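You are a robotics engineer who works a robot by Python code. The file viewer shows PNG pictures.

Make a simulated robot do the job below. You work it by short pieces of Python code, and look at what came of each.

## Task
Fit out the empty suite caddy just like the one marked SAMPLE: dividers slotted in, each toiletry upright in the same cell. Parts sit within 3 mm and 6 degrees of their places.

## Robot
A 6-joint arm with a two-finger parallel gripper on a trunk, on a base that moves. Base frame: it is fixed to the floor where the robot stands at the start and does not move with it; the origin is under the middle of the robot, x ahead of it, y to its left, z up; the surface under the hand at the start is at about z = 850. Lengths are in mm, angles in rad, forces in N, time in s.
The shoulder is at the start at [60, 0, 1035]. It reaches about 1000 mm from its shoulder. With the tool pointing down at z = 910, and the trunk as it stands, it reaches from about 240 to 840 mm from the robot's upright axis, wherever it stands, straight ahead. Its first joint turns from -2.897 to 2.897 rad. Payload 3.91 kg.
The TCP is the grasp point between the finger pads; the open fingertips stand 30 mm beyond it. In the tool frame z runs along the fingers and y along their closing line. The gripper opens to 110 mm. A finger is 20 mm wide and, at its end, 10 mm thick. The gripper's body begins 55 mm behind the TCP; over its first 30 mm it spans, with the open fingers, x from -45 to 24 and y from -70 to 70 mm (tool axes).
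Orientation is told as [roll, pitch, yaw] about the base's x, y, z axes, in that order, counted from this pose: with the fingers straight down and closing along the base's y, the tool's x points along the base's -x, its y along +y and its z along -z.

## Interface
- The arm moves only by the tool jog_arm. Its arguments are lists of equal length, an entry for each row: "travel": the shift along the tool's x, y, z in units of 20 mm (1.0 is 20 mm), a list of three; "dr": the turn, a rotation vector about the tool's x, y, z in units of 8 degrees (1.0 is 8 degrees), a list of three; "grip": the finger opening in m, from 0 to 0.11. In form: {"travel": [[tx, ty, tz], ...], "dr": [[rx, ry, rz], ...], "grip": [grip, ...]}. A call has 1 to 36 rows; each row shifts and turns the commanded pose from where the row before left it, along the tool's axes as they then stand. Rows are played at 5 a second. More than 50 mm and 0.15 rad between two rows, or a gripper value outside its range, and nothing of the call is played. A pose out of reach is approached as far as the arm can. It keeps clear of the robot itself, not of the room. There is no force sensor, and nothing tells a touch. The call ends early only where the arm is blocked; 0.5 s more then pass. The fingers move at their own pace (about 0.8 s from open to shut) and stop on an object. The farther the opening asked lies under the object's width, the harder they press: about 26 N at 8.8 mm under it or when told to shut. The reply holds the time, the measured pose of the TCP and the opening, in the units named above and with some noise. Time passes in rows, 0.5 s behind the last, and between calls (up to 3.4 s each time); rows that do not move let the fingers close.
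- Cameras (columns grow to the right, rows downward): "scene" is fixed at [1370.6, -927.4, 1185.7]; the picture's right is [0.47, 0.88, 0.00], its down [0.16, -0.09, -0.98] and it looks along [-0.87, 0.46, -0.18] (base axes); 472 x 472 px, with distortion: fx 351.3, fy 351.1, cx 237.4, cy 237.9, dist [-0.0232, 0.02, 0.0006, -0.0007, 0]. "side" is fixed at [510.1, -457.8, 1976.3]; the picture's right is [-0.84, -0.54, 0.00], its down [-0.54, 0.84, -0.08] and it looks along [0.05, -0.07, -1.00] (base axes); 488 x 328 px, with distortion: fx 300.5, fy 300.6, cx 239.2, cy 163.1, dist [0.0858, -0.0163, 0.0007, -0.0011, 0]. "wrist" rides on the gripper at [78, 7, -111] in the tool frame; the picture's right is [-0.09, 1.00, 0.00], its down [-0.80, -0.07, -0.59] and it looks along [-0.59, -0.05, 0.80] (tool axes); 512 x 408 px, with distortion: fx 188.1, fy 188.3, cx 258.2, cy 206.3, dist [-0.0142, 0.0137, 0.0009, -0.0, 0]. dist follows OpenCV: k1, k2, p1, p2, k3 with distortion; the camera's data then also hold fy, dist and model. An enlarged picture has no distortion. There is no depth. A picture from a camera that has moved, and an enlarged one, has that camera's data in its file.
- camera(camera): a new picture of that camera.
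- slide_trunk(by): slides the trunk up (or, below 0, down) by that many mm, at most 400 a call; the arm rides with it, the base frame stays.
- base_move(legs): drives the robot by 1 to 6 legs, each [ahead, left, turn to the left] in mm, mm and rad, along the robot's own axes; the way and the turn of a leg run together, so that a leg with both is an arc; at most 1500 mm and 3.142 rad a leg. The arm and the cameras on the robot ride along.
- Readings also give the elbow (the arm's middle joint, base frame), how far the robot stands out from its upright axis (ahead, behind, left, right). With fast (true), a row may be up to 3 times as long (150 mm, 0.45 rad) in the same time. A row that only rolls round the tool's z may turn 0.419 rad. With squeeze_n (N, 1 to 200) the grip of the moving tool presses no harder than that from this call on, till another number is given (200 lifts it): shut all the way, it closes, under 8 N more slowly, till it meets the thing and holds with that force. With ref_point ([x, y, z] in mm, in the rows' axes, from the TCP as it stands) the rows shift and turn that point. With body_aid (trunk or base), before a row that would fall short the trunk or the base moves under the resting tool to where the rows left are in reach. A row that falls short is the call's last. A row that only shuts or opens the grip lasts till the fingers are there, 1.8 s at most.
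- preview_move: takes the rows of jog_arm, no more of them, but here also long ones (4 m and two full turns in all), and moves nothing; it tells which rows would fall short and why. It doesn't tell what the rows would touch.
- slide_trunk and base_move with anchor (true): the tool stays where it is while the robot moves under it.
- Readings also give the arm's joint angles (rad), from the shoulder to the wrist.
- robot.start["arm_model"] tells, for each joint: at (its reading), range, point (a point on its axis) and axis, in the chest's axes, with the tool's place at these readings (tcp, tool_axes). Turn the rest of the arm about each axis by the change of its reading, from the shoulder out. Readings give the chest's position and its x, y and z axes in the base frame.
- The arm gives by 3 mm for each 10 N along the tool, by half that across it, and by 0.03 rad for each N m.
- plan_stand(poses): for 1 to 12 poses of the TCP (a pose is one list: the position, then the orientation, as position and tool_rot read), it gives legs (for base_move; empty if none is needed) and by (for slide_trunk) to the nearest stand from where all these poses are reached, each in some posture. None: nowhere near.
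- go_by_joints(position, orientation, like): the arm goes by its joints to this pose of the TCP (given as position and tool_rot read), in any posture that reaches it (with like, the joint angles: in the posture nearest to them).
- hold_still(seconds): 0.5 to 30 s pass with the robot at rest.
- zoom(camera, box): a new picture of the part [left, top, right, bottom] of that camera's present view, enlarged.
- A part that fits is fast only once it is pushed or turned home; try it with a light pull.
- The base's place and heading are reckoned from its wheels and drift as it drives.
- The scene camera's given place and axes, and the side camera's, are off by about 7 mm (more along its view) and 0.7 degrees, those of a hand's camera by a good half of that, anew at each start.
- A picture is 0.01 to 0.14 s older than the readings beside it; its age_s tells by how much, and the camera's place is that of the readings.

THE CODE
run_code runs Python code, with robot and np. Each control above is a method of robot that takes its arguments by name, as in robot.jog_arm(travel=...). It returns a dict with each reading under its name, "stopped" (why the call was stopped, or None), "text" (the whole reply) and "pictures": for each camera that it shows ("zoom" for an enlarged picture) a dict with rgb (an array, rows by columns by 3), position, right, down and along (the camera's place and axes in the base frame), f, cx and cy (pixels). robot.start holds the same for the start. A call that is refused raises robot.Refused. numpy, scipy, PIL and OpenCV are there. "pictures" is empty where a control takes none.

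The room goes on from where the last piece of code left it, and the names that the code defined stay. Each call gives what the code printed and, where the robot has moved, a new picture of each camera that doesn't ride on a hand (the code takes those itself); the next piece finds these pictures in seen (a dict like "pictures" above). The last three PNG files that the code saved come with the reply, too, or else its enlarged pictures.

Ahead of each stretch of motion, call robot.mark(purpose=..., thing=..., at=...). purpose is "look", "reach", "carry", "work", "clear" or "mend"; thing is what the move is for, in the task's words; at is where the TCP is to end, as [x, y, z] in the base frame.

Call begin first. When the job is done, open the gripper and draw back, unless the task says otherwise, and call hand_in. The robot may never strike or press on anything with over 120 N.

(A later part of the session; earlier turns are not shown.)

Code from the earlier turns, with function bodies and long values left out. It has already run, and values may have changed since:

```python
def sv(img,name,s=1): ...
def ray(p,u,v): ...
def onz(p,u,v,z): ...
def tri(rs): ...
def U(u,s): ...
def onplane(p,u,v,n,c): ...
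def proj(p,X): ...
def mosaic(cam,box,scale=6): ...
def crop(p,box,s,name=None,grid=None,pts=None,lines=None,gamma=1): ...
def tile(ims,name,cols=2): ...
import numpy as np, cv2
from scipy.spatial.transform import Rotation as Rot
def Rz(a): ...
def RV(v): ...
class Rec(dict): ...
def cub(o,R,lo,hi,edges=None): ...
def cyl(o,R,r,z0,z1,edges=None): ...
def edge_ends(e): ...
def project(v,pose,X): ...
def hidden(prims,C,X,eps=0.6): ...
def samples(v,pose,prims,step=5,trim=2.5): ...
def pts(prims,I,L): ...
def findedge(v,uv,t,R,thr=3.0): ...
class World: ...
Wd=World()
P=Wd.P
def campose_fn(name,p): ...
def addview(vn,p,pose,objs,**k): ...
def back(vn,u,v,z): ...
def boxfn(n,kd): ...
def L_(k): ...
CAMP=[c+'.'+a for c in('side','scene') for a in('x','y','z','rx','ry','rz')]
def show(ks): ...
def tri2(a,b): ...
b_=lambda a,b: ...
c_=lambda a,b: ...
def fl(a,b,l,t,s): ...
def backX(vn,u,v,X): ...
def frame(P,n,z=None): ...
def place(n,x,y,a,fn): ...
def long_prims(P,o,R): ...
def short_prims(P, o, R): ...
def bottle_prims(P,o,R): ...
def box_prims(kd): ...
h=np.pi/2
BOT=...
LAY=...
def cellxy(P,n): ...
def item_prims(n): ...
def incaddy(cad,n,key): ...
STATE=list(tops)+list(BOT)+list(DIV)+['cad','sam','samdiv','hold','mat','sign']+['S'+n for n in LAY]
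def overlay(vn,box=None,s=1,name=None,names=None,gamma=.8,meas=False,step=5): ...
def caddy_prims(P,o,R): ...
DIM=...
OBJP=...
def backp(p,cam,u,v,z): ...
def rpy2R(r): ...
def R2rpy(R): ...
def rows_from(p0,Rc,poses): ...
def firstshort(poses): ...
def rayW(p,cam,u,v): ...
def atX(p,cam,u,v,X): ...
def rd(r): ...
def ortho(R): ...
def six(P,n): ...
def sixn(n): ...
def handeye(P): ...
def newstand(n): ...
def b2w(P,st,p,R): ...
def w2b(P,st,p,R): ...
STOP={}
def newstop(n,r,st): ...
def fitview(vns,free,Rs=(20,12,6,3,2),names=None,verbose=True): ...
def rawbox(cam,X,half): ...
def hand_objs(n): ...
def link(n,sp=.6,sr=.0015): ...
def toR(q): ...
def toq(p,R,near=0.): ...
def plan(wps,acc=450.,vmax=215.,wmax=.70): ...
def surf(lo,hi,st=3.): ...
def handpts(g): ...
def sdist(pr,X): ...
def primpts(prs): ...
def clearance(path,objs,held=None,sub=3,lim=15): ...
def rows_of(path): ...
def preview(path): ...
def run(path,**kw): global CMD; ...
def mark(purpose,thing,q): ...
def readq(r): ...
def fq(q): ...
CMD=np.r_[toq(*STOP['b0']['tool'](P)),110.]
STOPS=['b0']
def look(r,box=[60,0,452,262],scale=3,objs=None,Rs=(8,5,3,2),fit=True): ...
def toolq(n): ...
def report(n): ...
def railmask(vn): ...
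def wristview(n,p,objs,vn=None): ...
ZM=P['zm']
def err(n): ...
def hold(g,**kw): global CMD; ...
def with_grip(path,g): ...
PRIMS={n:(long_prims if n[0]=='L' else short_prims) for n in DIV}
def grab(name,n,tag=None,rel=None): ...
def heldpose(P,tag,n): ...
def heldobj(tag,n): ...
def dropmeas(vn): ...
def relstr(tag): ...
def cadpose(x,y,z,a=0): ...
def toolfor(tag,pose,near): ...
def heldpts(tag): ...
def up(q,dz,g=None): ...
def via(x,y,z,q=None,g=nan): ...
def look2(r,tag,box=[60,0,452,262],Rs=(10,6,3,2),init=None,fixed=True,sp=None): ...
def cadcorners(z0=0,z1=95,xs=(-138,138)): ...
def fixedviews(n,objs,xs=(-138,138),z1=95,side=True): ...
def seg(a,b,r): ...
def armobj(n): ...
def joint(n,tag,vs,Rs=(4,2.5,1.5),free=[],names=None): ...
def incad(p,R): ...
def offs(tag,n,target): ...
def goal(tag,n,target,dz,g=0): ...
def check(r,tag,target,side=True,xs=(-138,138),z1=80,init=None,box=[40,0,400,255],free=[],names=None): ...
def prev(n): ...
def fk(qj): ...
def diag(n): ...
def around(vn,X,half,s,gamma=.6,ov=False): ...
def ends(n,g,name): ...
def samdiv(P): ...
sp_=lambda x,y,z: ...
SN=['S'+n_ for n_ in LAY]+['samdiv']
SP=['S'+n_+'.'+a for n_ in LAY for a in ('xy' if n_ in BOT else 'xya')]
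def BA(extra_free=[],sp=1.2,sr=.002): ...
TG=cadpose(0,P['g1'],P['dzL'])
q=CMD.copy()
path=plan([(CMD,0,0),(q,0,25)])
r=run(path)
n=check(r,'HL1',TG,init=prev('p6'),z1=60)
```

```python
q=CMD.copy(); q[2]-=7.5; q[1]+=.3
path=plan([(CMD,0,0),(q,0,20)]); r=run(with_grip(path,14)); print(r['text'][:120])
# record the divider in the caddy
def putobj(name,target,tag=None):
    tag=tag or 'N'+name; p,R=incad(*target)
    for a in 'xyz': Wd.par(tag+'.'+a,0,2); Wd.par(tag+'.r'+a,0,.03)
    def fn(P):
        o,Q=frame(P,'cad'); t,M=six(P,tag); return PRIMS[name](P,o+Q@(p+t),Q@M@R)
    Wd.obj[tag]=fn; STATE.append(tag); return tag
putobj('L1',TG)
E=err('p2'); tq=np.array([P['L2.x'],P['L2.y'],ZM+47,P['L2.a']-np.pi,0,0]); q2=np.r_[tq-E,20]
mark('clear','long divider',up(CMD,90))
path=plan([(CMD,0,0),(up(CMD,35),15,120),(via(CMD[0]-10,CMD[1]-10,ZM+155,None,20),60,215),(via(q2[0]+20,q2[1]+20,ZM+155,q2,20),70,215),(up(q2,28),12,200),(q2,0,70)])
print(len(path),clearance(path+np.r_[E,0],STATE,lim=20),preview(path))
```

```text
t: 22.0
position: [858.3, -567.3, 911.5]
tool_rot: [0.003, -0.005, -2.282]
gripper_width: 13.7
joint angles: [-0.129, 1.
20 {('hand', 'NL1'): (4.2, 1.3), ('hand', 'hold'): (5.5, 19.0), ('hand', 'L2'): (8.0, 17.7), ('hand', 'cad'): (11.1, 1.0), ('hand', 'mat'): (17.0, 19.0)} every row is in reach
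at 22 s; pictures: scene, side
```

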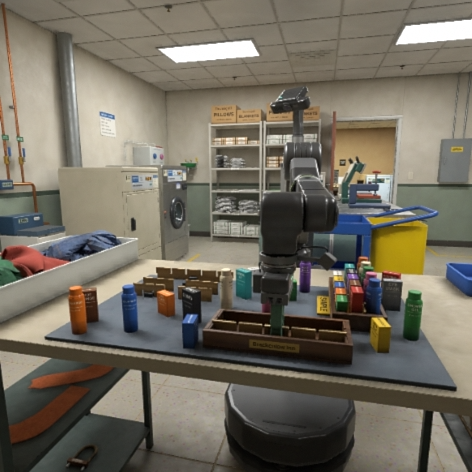

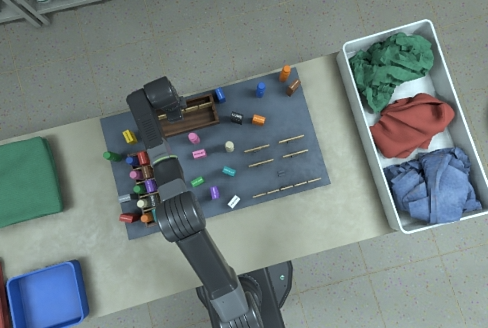

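```python
mark('reach','long divider',tq)
r=run(path); print(r['text'][:120])
n,_=look2(r,None,init=prev('p2')); overlay('W'+n,name='a.png'); print('target',fq(tq))
def capture(objs,names,free,cams=('scene','side'),xs=(-138,138),z1=100,Rs=(4,2.5,1.5),n=None):
    vs=fixedviews(n,objs,xs,z1,'side' in cams)
    for R_ in Rs:
        for vn in vs: Wd.measure(vn,R_,names=names)
        out=Wd.solve(free,[k for k in Wd.meas if k[0] in vs and k[1] in names],c=max(.5,R_/5),it=3)
    return vs,out
c0=[P['cad.'+a] for a in 'xya']
vs,out=capture(STATE,['cad','NL1'],['cad.x','cad.y','cad.a']+sixn('NL1'),z1=50,n=n); print(out,[round(P['cad.'+a]-v,4) for a,v in zip('xya',c0)]); show(sixn('NL1'))
overlay(vs[1],s=2.6,name='b.png')
```

```text
t: 26.8
position: [379.6, -556.3, 903.1]
tool_rot: [-0.001, -0.001, -2.288]
gripper_width: 20.0
joint angles: [0.525, 0.
wrist fit (np.float64(0.12552268308684683), 813)
p8 vision [648.96 -165.75 902.93 | -1.5707 -0.0012 -0.0020]   -cmd [-1.17 -1.56 0.28 | -0.0021 -0.0018 0.0019]   -read [0.16 -0.83 0.79 | -0.0005 -0.0014 -0.0015]
target [648.54 -165.52 903.92 | -1.5687 0.0000 0.0000]
(np.float64(0.2803196643630411), 2037) [np.float64(-0.0068), np.float64(0.0192), np.float64(-0.0007)]
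NL1.x=-0.55  NL1.y=-0.1484  NL1.z=0.30  NL1.rx=0.0001  NL1.ry=0.0002  NL1.rz=0.0018
at 27 s; pictures: scene, side, a.png, b.png
```

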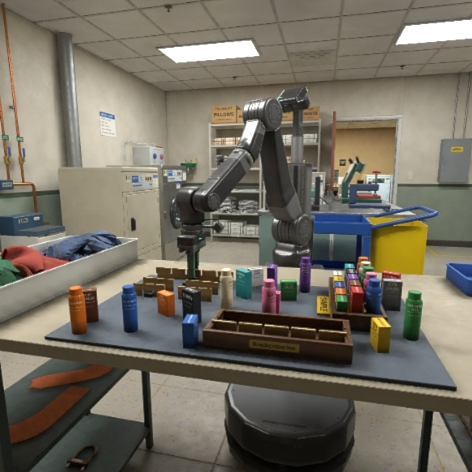

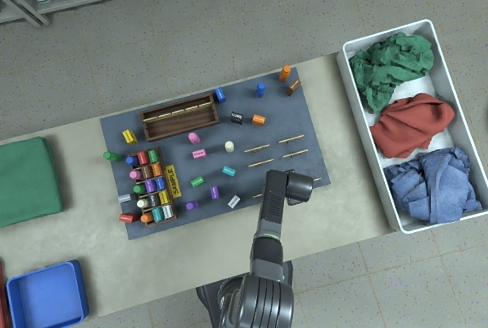

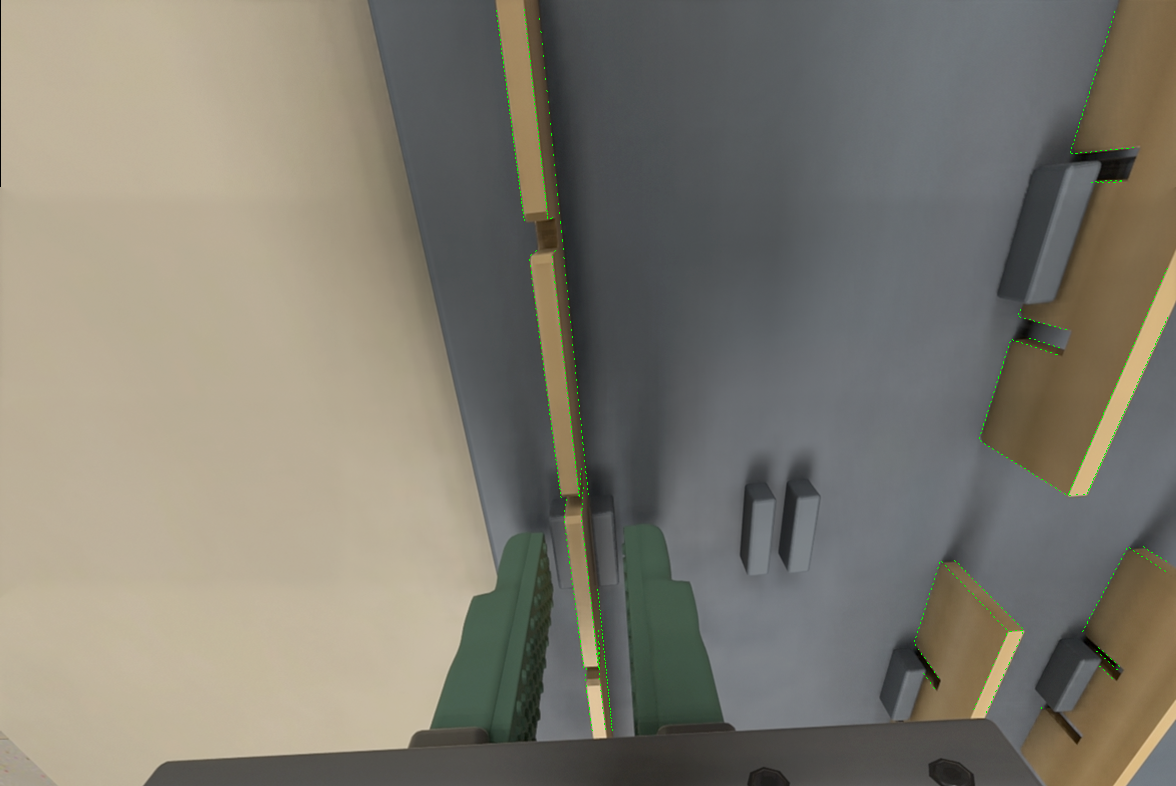

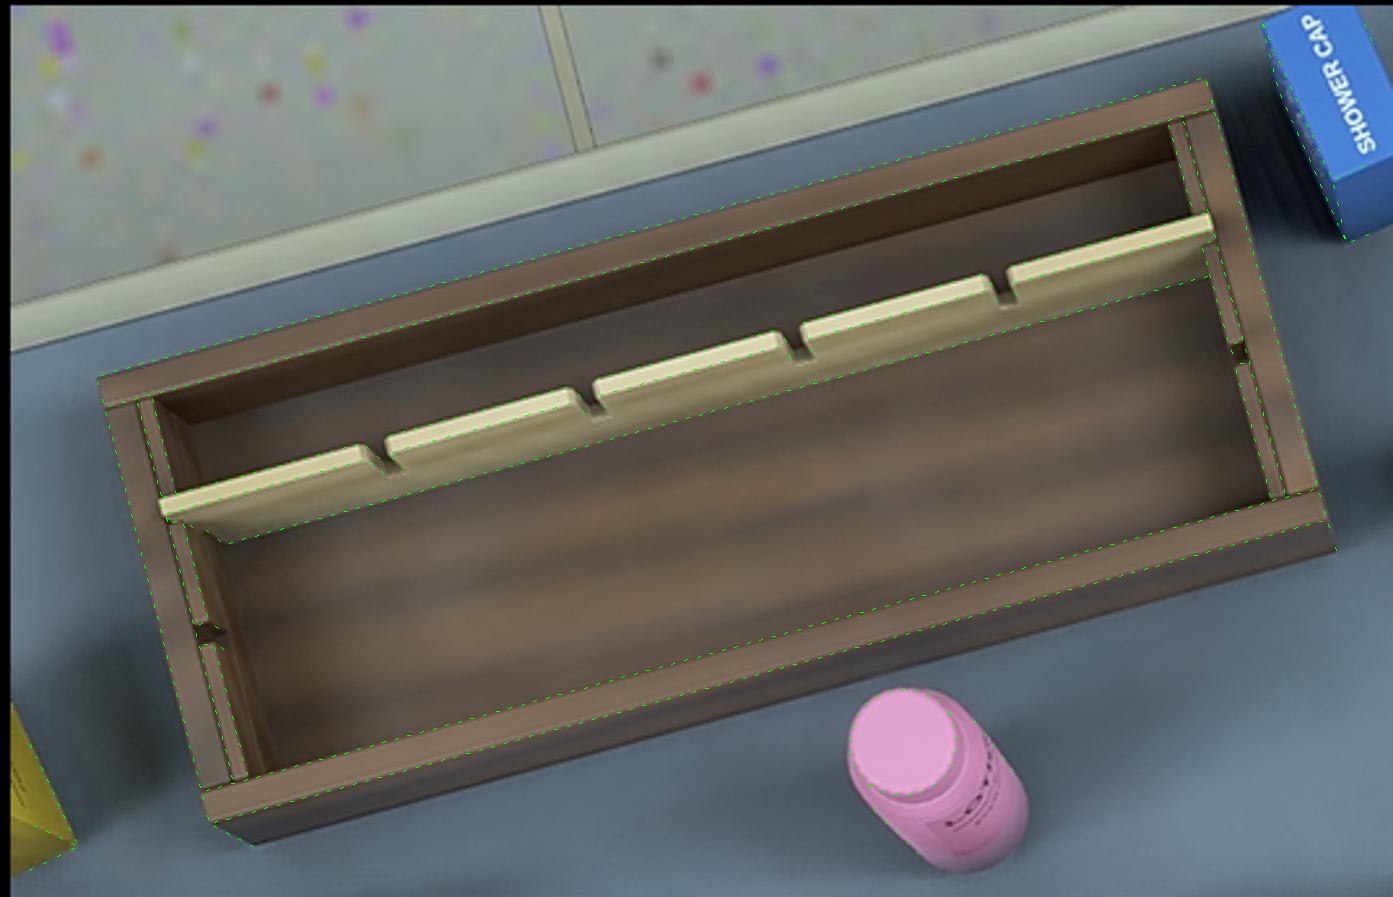

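```python
def squared(name,n):
    """pose in the tool after the pads have centred and squared a flat thing"""
    o,Q=STOP[n]['tool'](P); p,R=frame(P,name); t=Q.T@(p-o); M=Q.T@R
    y=np.array([0,np.sign(M[1,1]),0.]); z=M[:,2]-y*(y@M[:,2]); z/=np.linalg.norm(z); t[1]=0
    return t,np.c_[np.cross(y,z),y,z]
for k in('dzL','dzS','fz'): P[k]=8.0
P['NL1.z']-=0.26
putfix=None
tag=grab('L2',n,rel=squared('L2',n)); STATE.remove('L2'); print(relstr(tag))
TG=cadpose(-.3,P['g2'],8.0); tq=toolfor(tag,TG,-h); E=err('p3'); qh=up(tq-E,38,0)
c0=CMD.copy(); c0[6]=0
path=plan([(c0,0,0),(up(c0,25),10,90),(via(CMD[0]+10,CMD[1]+10,ZM+172,CMD,0),70,200),(via(qh[0]-5,qh[1],ZM+172,qh,0),50,215),(qh,0,120)])
print(len(path),clearance(path+np.r_[E,0],STATE,heldpts(tag),lim=20))
```

```text
in tool: t=[ 0.32  0.   46.01]  x-axis=[1.0, 0.0, -0.002] z-axis=[-0.002, 0.0, -1.0]
19 {('held', 'hold'): (-0.5, 0.0), ('held', 'mat'): (1.2, 0.0), ('hand', 'hold'): (5.8, 0.0), ('held', 'cad'): (8.4, 18.0), ('hand', 'mat'): (17.3, 0.0)}
at 27 s; pictures: none, as the robot has not moved
```

```python
r=hold(0); print(r['gripper_width'])
assert 2<r['gripper_width']<5
mark('carry','long divider',tq)
r=run(path); print(r['text'][:120])
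n=check(r,tag,TG,init=prev('p3'),z1=90)
overlay('C'+n,s=1.6,name='a.png',gamma=.6); overlay('W'+n,name='b.png')
```

```text
3.2
t: 32.1
position: [836.1, -549.0, 948.6]
tool_rot: [-0.001, -0.001, -2.288]
gripper_width: 3.1
joint angles: [-0.134, 0.
wrist fit (np.float64(0.2851553613531028), 1416)
p9 vision [989.08 142.93 949.42 | -1.5703 -0.0009 -0.0019]   -cmd [-0.78 -0.95 2.07 | -0.0051 -0.0010 0.0029]   -read [-0.10 0.92 1.19 | -0.0001 -0.0012 -0.0014]
joint (np.float64(0.21545410051516095), 2325) {'Wp9': (300, np.float64(0.13)), 'Cp9': (563, np.float64(0.24)), 'Sp9': (107, np.float64(0.12))}
p9 vision [989.10 142.96 949.39 | -1.5702 -0.0007 -0.0019]   -cmd [-0.75 -0.92 2.04 | -0.0050 -0.0007 0.0029]   -read [-0.08 0.95 1.15 | 0.0000 -0.0010 -0.0014]
in tool: t=[-0.17  0.02 46.72]  x-axis=[1.0, 0.0008, -0.0005] z-axis=[-0.0005, 0.001, -1.0]
off (caddy axes): dp [ 1.14 -0.75 37.75]  drot [0.0003, 0.0014, -0.0027]
at 32 s; pictures: scene, side, a.png, b.png
```

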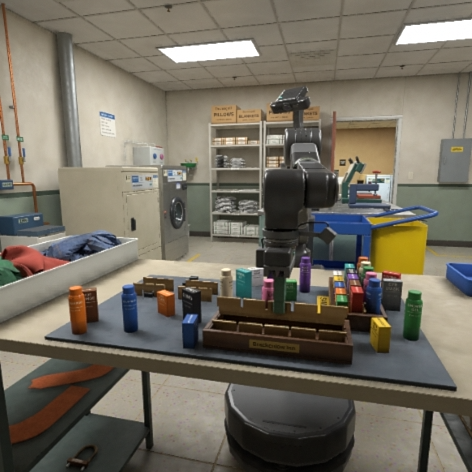

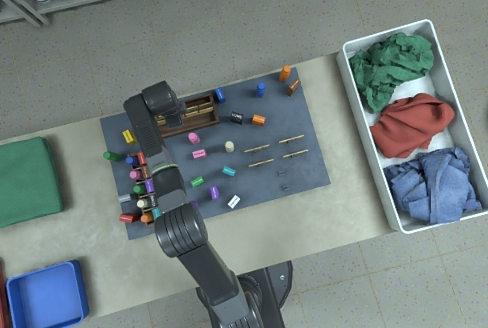

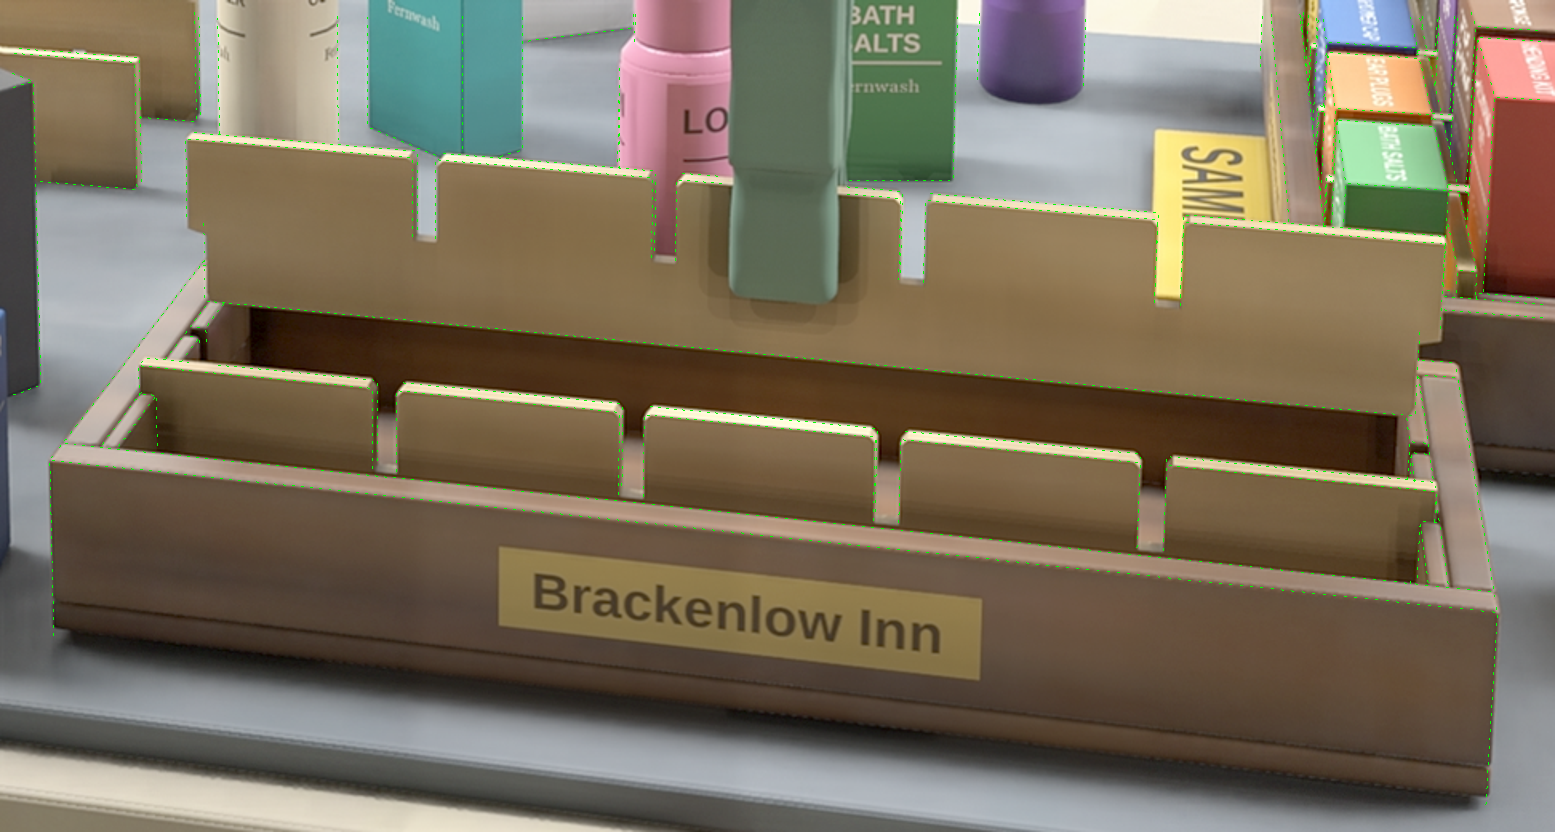

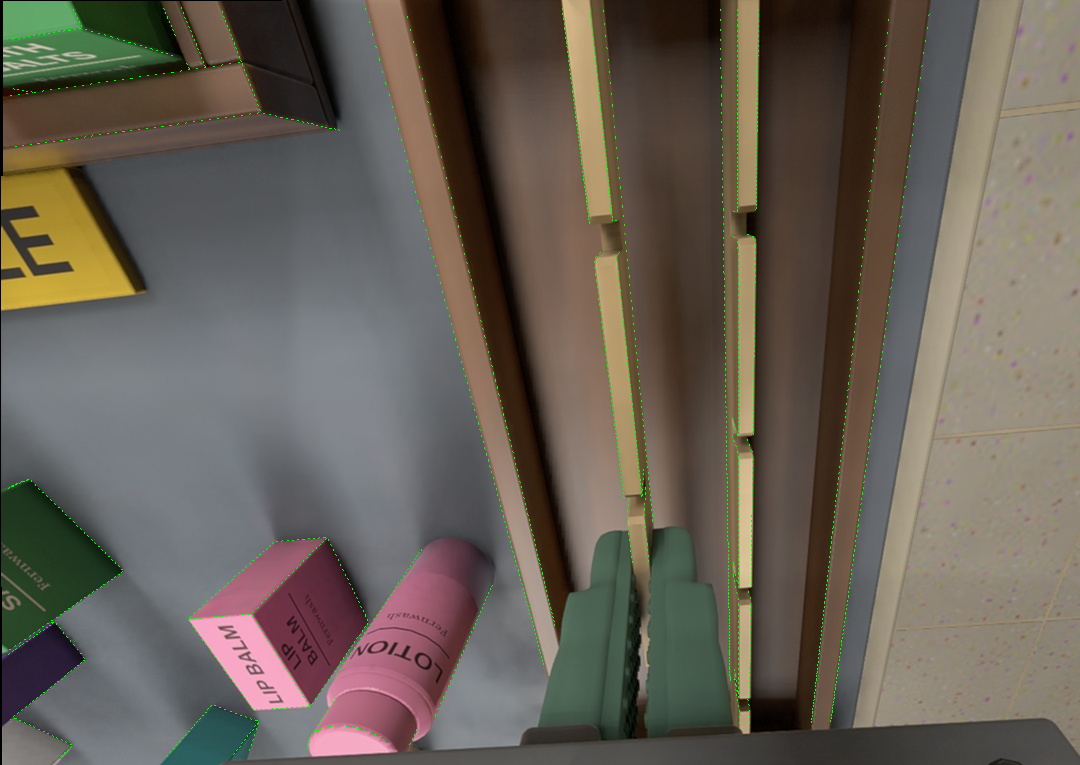

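```python
qa_=goal(tag,n,TG,33); qb_=goal(tag,n,TG,15)
path=plan([(CMD,0,0),(qa_,1.5,20),(qb_,0,35)]); print(len(path))
r=run(path)
n=check(r,tag,TG,init=prev(n),z1=70); ends(n,P['g2'],'a.png')
```

```text
6
wrist fit (np.float64(0.288654423651376), 1185)
p10 vision [988.38 142.24 926.92 | -1.5614 0.0006 -0.0014]   -cmd [-0.71 -0.43 2.31 | 0.0011 0.0009 0.0020]   -read [-0.56 0.69 0.76 | -0.0012 0.0004 0.0000]
joint (np.float64(0.19370565077568552), 1957) {'Wp10': (301, np.float64(0.08)), 'Cp10': (411, np.float64(0.17)), 'Sp10': (95, np.float64(0.1))}
p10 vision [988.40 142.24 926.89 | -1.5614 0.0008 -0.0013]   -cmd [-0.70 -0.43 2.29 | 0.0011 0.0010 0.0021]   -read [-0.55 0.70 0.74 | -0.0012 0.0006 0.0002]
in tool: t=[-0.22  0.07 46.77]  x-axis=[1.0, -0.0002, 0.0003] z-axis=[0.0003, -0.001, -1.0]
off (caddy axes): dp [ 0.4  -0.02 15.2 ]  drot [-0.0002, 0.0016, 0.0071]
at 34 s; pictures: scene, side, a.png
```

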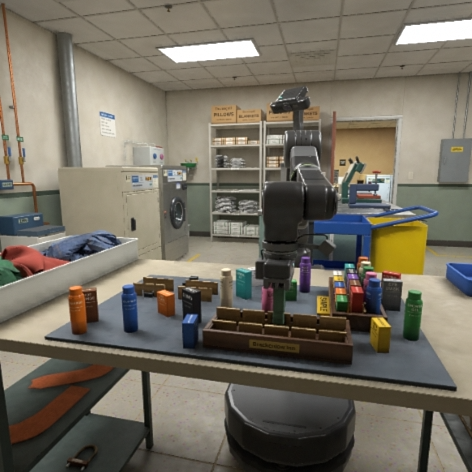

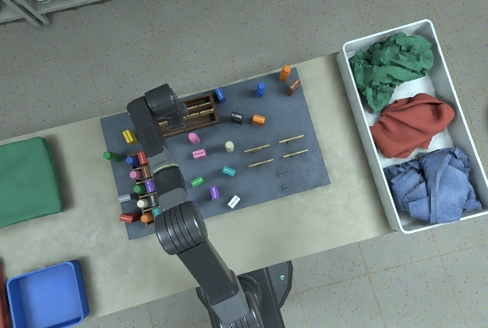

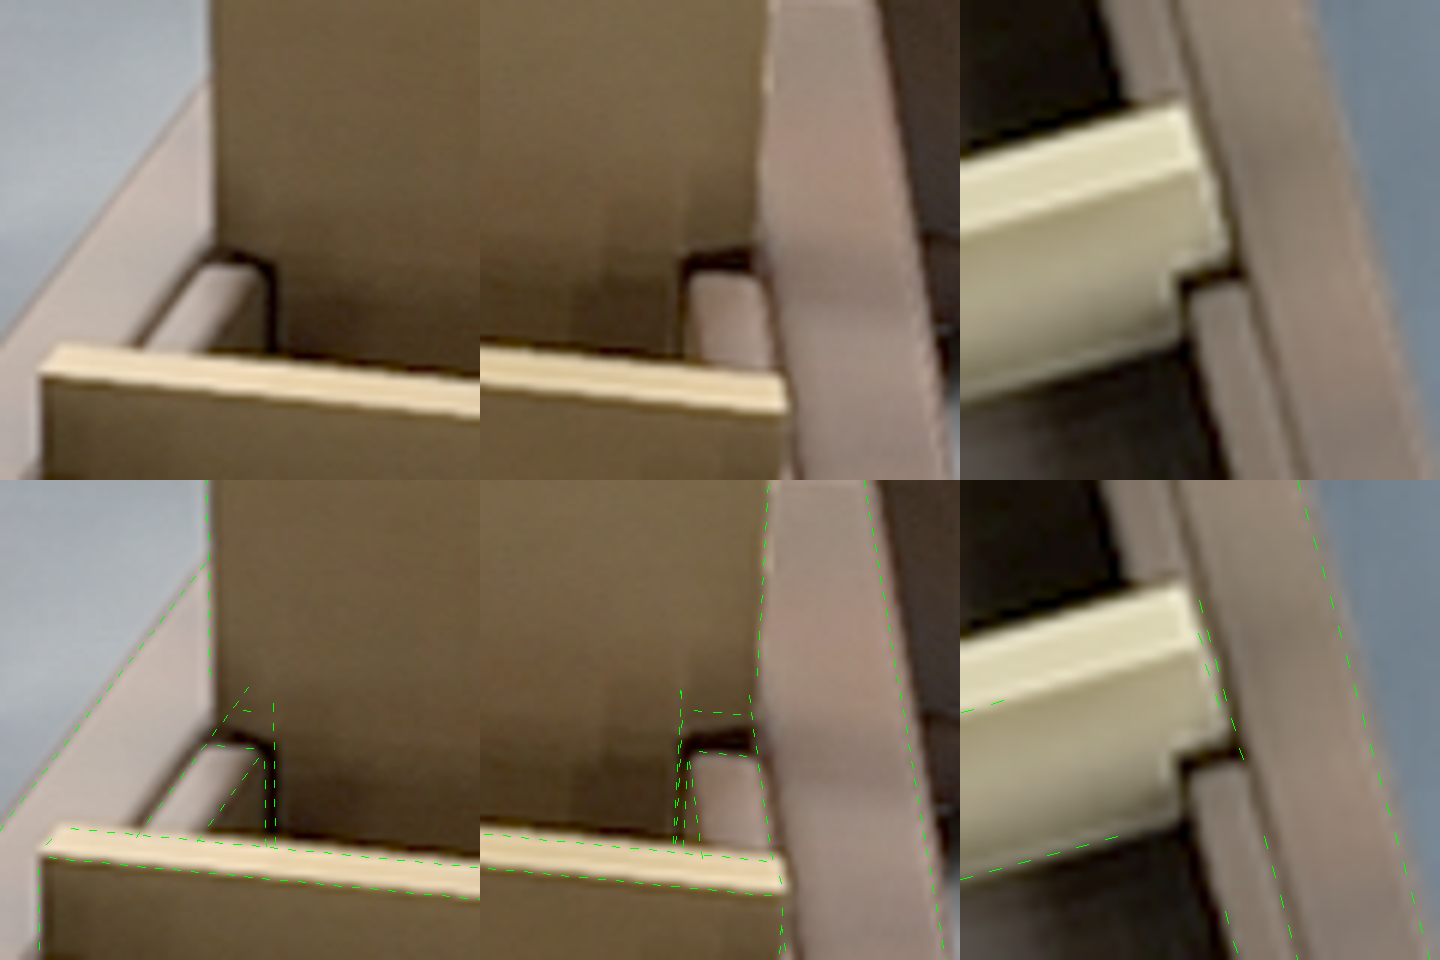

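```python
qa_=goal(tag,n,TG,15); qb_=goal(tag,n,TG,-2)
qa_[3]=qb_[3]=CMD[3]-.003
path=plan([(CMD,0,0),(qa_,.3,5),(qb_,0,20)]); print(len(path))
r=run(path)
n=check(r,tag,TG,init=prev(n),z1=60); ends(n,P['g2'],'a.png')
```

```text
7
wrist fit (np.float64(0.24388991840766733), 1034)
p11 vision [988.12 141.61 911.65 | -1.5633 -0.0008 0.0008]   -cmd [-0.96 -0.58 4.24 | 0.0022 -0.0008 0.0026]   -read [0.85 0.73 -0.45 | 0.0020 -0.0010 0.0013]
joint (np.float64(0.20485978859383452), 1774) {'Wp11': (300, np.float64(0.06)), 'Cp11': (360, np.float64(0.31)), 'Sp11': (94, np.float64(0.1))}
p11 vision [988.13 141.59 911.63 | -1.5633 -0.0007 0.0010]   -cmd [-0.96 -0.61 4.22 | 0.0022 -0.0006 0.0029]   -read [0.85 0.71 -0.46 | 0.0019 -0.0009 0.0015]
in tool: t=[-0.35 -0.02 46.7 ]  x-axis=[1.0, 0.0048, 0.0013] z-axis=[0.0013, 0.0011, -1.0]
off (caddy axes): dp [-0.27  0.27  0.01]  drot [0.0004, 0.0003, 0.0001]
at 35 s; pictures: scene, side, a.png
```

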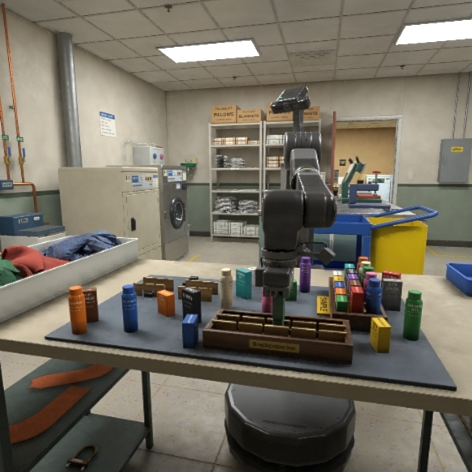

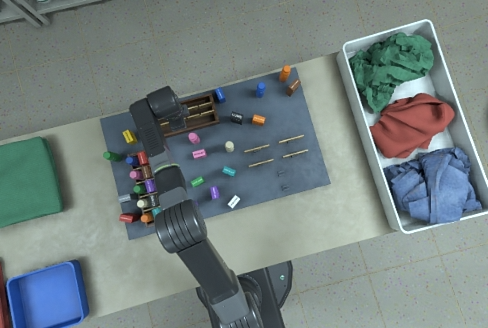

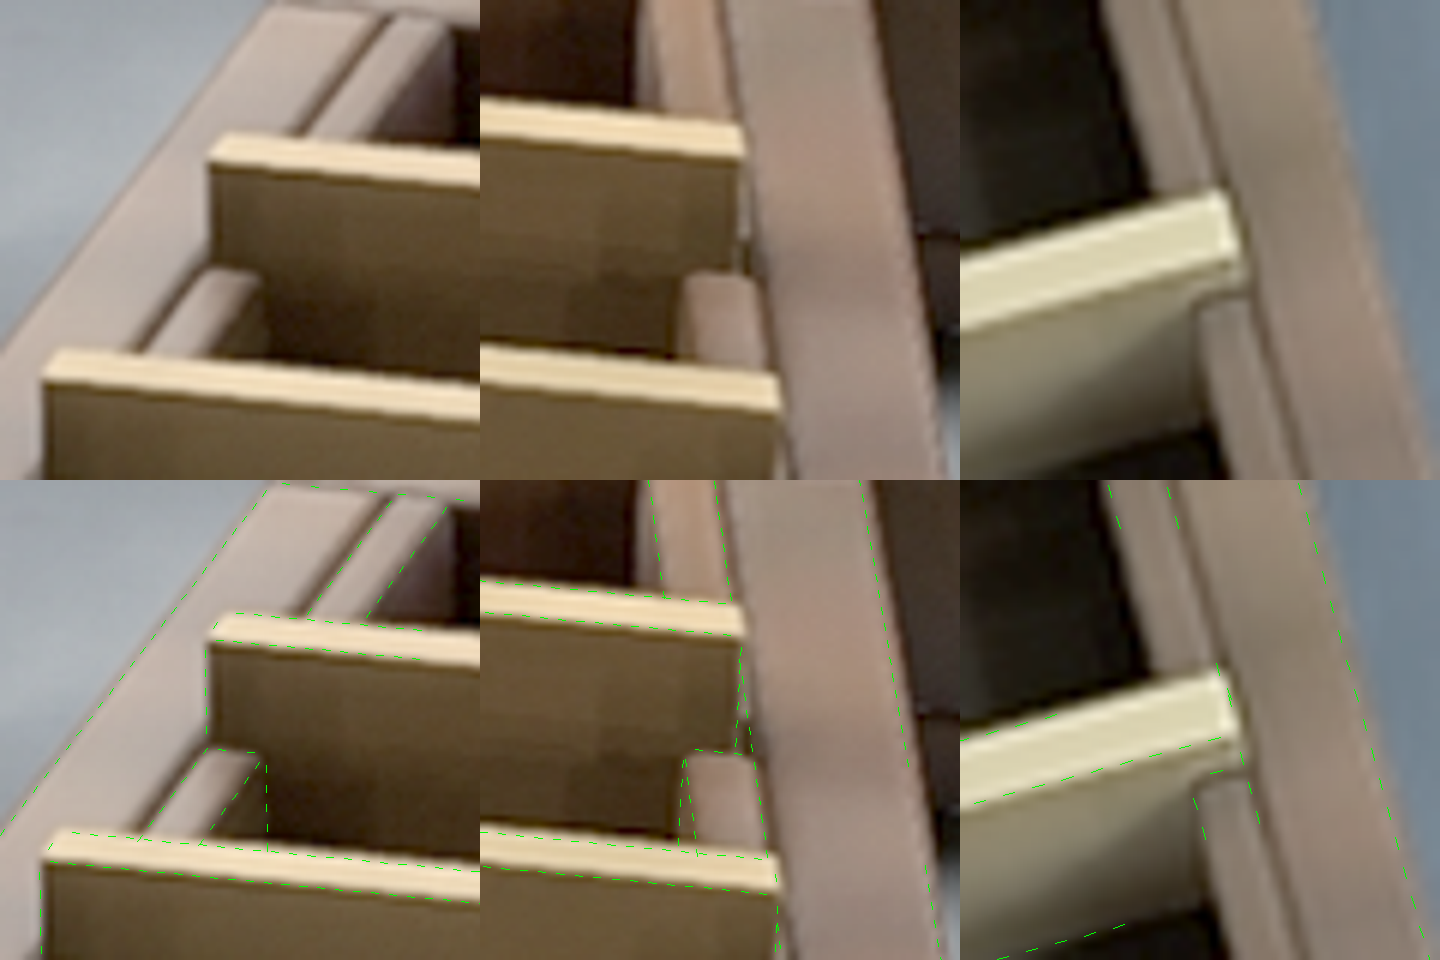

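```python
def settle(name,tag,n):
    t=putobj(name,heldpose(P,tag,n)); return t
settle('L2','HL2',n)
mark('clear','long divider',CMD); r=hold(13)
HOFF=(P['h1']+P['h2'])/2
def reach_short(name,zt=150,E=None):
    o,R=frame(P,name); c=o+R@[HOFF,0,0]; tq=np.array([c[0],c[1],ZM+47.5,P[name+'.a']-np.pi,0,0]); E=err('p8') if E is None else E; q2=np.r_[tq-E,20]
    d=(q2-CMD)[:2]; d/=np.linalg.norm(d); c1=up(CMD,32)
    path=plan([(CMD,0,0),(c1,10,120),(via(CMD[0]+5*d[0],CMD[1]+5*d[1],ZM+zt,None,20),50,215),(via(q2[0]-10*d[0],q2[1]-10*d[1],ZM+zt,q2,20),55,215),(up(q2,28),12,200),(q2,0,70)])
    return tq,E,path
tq,E,path=reach_short('s3'); cl=clearance(path+np.r_[E,0],STATE,lim=20); print(len(path),cl)
assert min(v[0] for v in cl.values())>2.5
mark('reach','short divider',tq); r=run(path)
n,_=look2(r,None,init=prev('p8')); print('target',fq(tq)); overlay('W'+n,name='a.png')
def capcad(n,names,z1=55,xs=(-138,138)):
    c0=[P['cad.'+a] for a in 'xya']; fr=[k for m in names for k in sixn(m)]
    vs,out=capture(STATE,['cad']+names,['cad.x','cad.y','cad.a']+fr,z1=z1,n=n,xs=xs); print(out,'caddy moved',[round(float(P['cad.'+a]-v),4) for a,v in zip('xya',c0)])
    for m in names: where(m)
    return vs
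def where(m):
    pr=Wd.obj[m]; 
    p,R=POSEOF[m](P); p,R=incad(p,R); print(m,'in caddy',p.round(2),'rot',np.degrees(Rot.from_matrix(R).as_euler('xyz')).round(2))
POSEOF={}
def putobj(name,target,tag=None):
    tag=tag or 'N'+name; p,R=incad(*target); c=p+R[:,2]*20
    for a in 'xyz': Wd.par(tag+'.'+a,0,2); Wd.par(tag+'.r'+a,0,.03)
    def pose(P):
        o,Q=frame(P,'cad'); t,M=six(P,tag); return o+Q@(c+M@(p-c)+t),Q@M@R
    POSEOF[tag]=pose; Wd.obj[tag]=lambda P:PRIMS[name](P,*pose(P))
    if tag not in STATE: STATE.append(tag)
    return tag
putobj('L1',cadpose(-.55,P['g1']-.15,8)); putobj('L2',cadpose(-.55,P['g2']+.2,8))
vs=capcad(n,['NL1','NL2']); overlay(vs[1],s=2.6,name='b.png')
```

```text
16 {('hand', 'NL2'): (4.3, 1.0), ('hand', 'hold'): (6.0, 15.0), ('hand', 's3'): (8.0, 13.7), ('hand', 'NL1'): (8.6, 0.0), ('hand', 'pink'): (8.7, 0.0), ('hand', 'cad'): (14.7, 0.0), ('hand', 'mat'): (17.5, 15.0)}
wrist fit (np.float64(0.24380992726895423), 928)
p12 vision [812.33 -104.53 903.98 | -1.5644 0.0012 -0.0021]   -cmd [-3.10 -2.23 -0.17 | 0.0013 -0.0006 -0.0002]   -read [-0.34 -0.73 -0.43 | 0.0029 -0.0011 -0.0017]
target [814.26 -103.87 904.42 | -1.5678 0.0000 0.0000]
(np.float64(0.27261459266075005), 2632) caddy moved [-0.0373, -0.0307, 0.0007]
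NL1 in caddy [ -0.59 -19.11   8.04] rot [0.19 0.   0.06]
NL2 in caddy [-0.58 11.9   8.07] rot [ 0.87 -0.   -0.1 ]
at 40 s; pictures: scene, side, a.png, b.png
```

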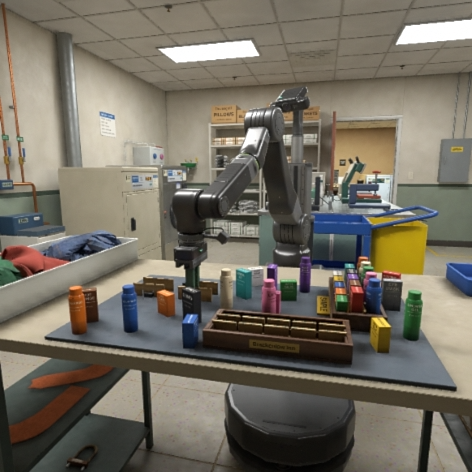

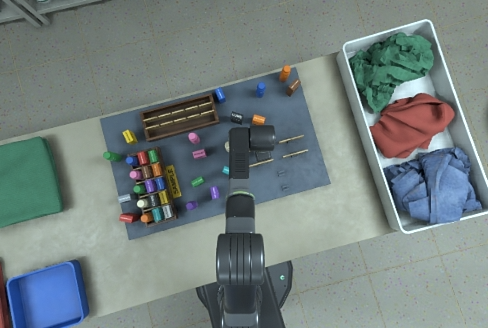

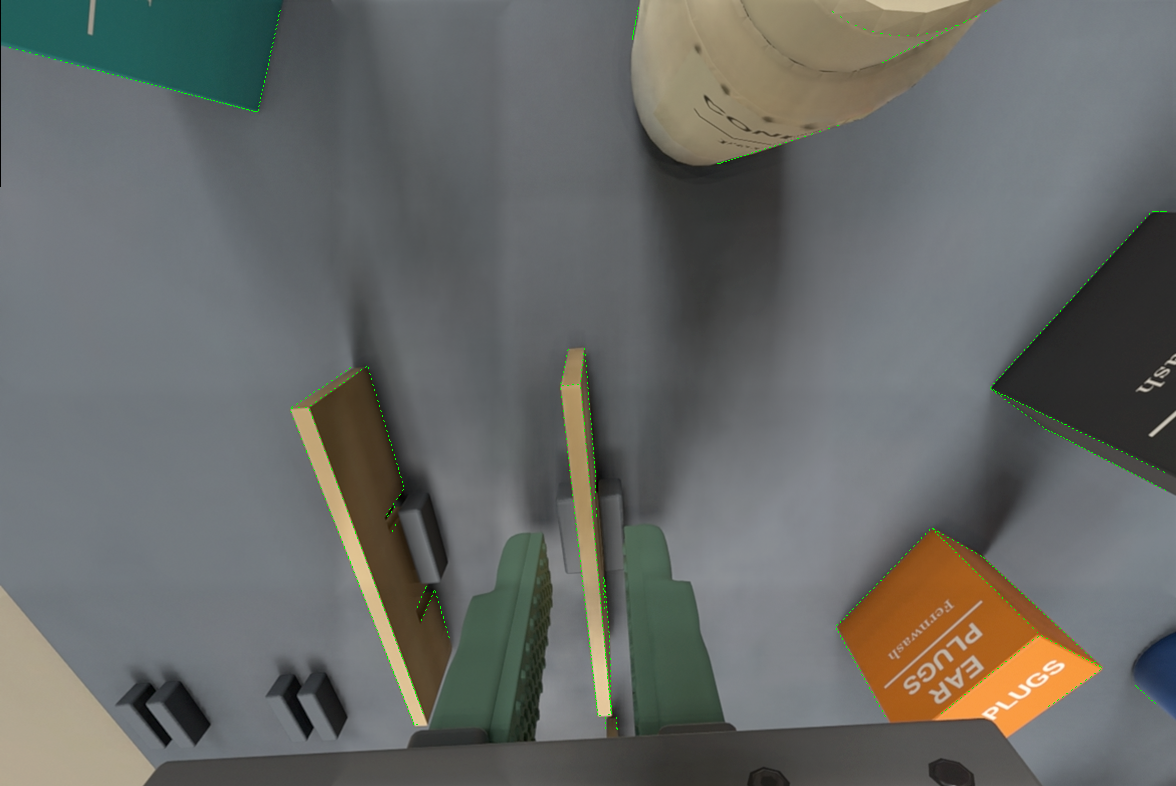

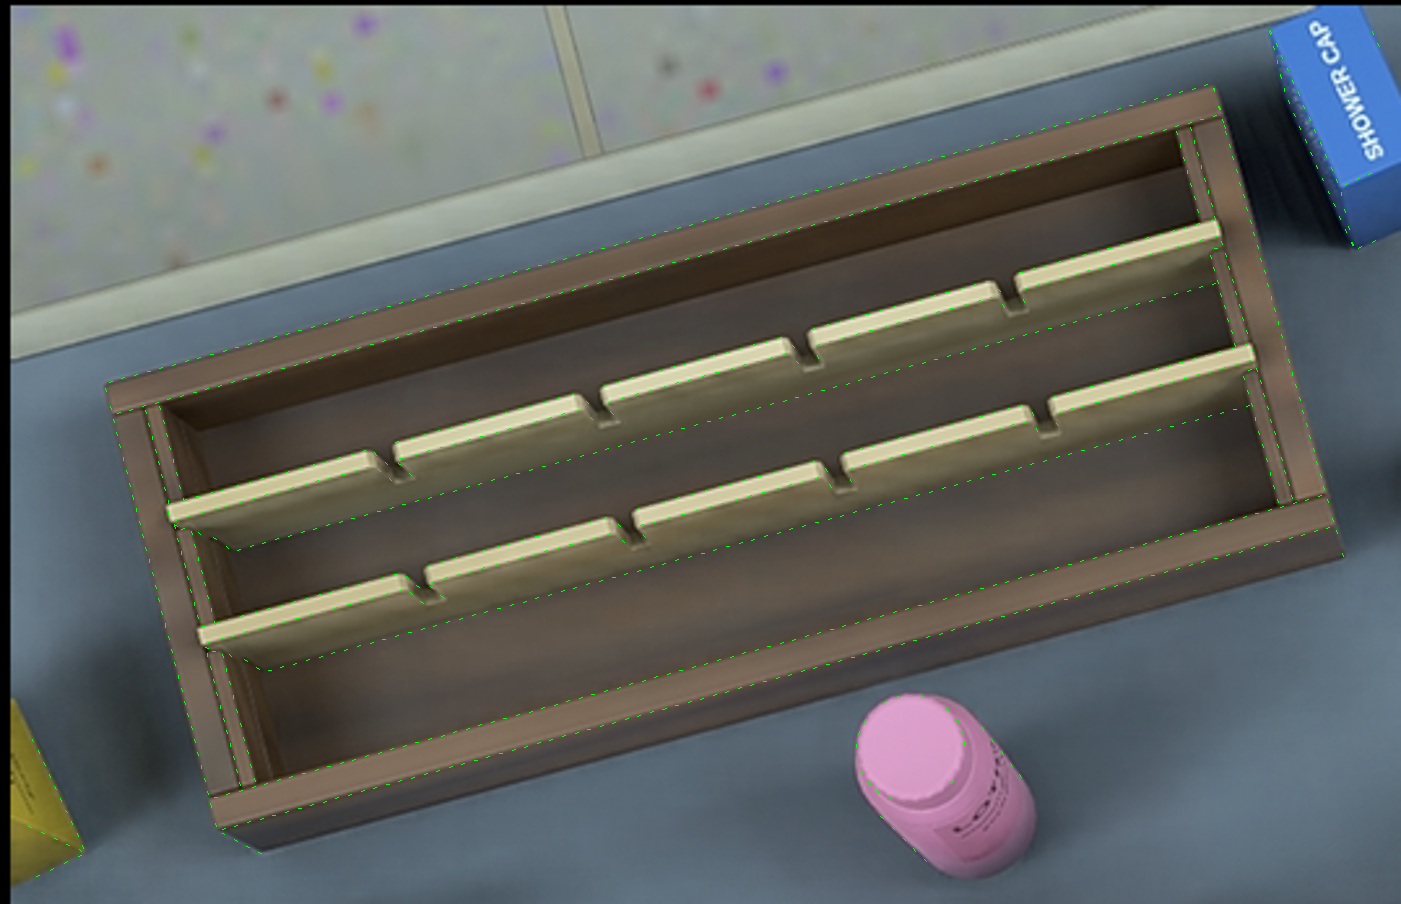

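```python
def close_on(tq,n,gmid,lo,hi,axes=(0,1,2),**kw):
    d=np.zeros(7); d[list(axes)]=(tq-toolq(n))[list(axes)]
    R=toR(CMD); dt=R.T@d[:3]
    if abs(dt[1])>.7 or abs(d[2])>1.5:
        dt[0]=0; q=CMD.copy(); q[:3]+=R@dt; q[6]=gmid; path=with_grip(np.array([CMD,q]),0)
    else: dt[:]=0; path=with_grip(np.array([CMD]),0)
    r=run(path,**kw); print('grip',r['gripper_width'],'shift',dt.round(1)); assert lo<r['gripper_width']<hi
    return dt
def shortpose(k,dz=0): return cadpose(k*P['pit']-.58,.15,8+dz,h)
def carry_short(name,k,n,dt,E,dz=44):
    t,M=squared(name,n); t=t-dt*[1,0,1]; tag=grab(name,n,rel=(t,M)); STATE.remove(name); print(relstr(tag))
    TG=shortpose(k); tq=toolfor(tag,TG,0); qh=up(tq-E,dz,0); d=(qh-CMD)[:2]; d/=np.linalg.norm(d)
    path=plan([(CMD,0,0),(up(CMD,22),10,90),(via(CMD[0]+5*d[0],CMD[1]+5*d[1],ZM+170,None,0),60,200),(via(qh[0]-5*d[0],qh[1]-5*d[1],ZM+170,qh,0),45,215),(qh,0,110)])
    cl=clearance(path+np.r_[E,0],STATE,heldpts(tag),lim=20); print(len(path),cl)
    return tag,TG,tq,path,cl
dt=close_on(tq,n,10,2,5)
E=np.array([-.8,-.5,2,0,0,0]); tag,TG,tq,path,cl=carry_short('s3',-1.5,n,dt,E); print(fq(tq))
```

```text
grip 3.5 shift [ 0.   1.9 -0.5]
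in tool: t=[ 4.89  0.   47.49]  x-axis=[1.0, 0.0, -0.0021] z-axis=[-0.0021, 0.0, -1.0]
18 {('held', 'hold'): (-2.4, 0.3), ('held', 'mat'): (2.2, 0.0), ('hand', 'hold'): (8.1, 0.0), ('held', 'NL1'): (8.1, 17.0), ('held', 'NL2'): (8.1, 17.0), ('held', 'cad'): (14.4, 17.0), ('hand', 'mat'): (19.6, 0.0)}
[1004.53 65.84 912.43 | 0.0033 -0.0000 -0.0021]
at 41 s; pictures: scene, side
```

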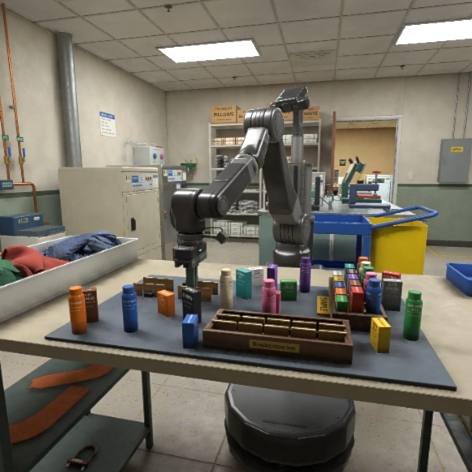

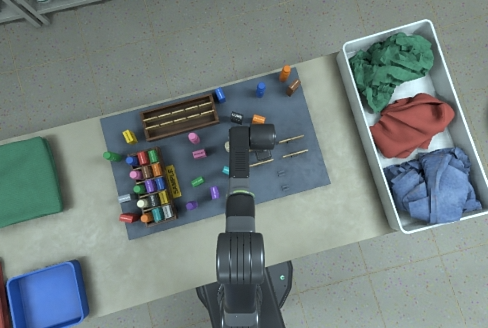

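```python
mark('carry','short divider',tq); r=run(path)
def xr(k): return (k*P['pit']-45,k*P['pit']+45)
n=check(r,tag,TG,init=prev('p9'),z1=95,xs=xr(-1.5),box=[80,0,440,255])
tile([overlay('C'+n,s=1.7,gamma=.6),overlay('S'+n,s=2.6)],'a.png'); overlay('W'+n,name='b.png')
```

```text
wrist fit (np.float64(0.40751446737753405), 1697)
p13 vision [1005.54 64.05 956.20 | 0.0020 -0.0017 -0.0047]   -cmd [0.22 -2.29 1.77 | -0.0013 -0.0017 -0.0026]   -read [0.07 -1.29 0.16 | 0.0022 -0.0002 0.0000]
joint (np.float64(0.35088439805069105), 1878) {'Wp13': (117, np.float64(0.13)), 'Cp13': (98, np.float64(0.15))}
p13 vision [1005.60 63.92 956.10 | 0.0022 -0.0025 -0.0044]   -cmd [0.27 -2.42 1.67 | -0.0011 -0.0025 -0.0023]   -read [0.13 -1.42 0.06 | 0.0025 -0.0009 0.0003]
in tool: t=[ 5.85  0.05 47.42]  x-axis=[1.0, 0.0028, 0.0071] z-axis=[0.0071, -0.0021, -1.0]
off (caddy axes): dp [-1.76 -0.22 43.73]  drot [-0.0115, -0.0046, -0.0039]
at 45 s; pictures: scene, side, a.png, b.png
```

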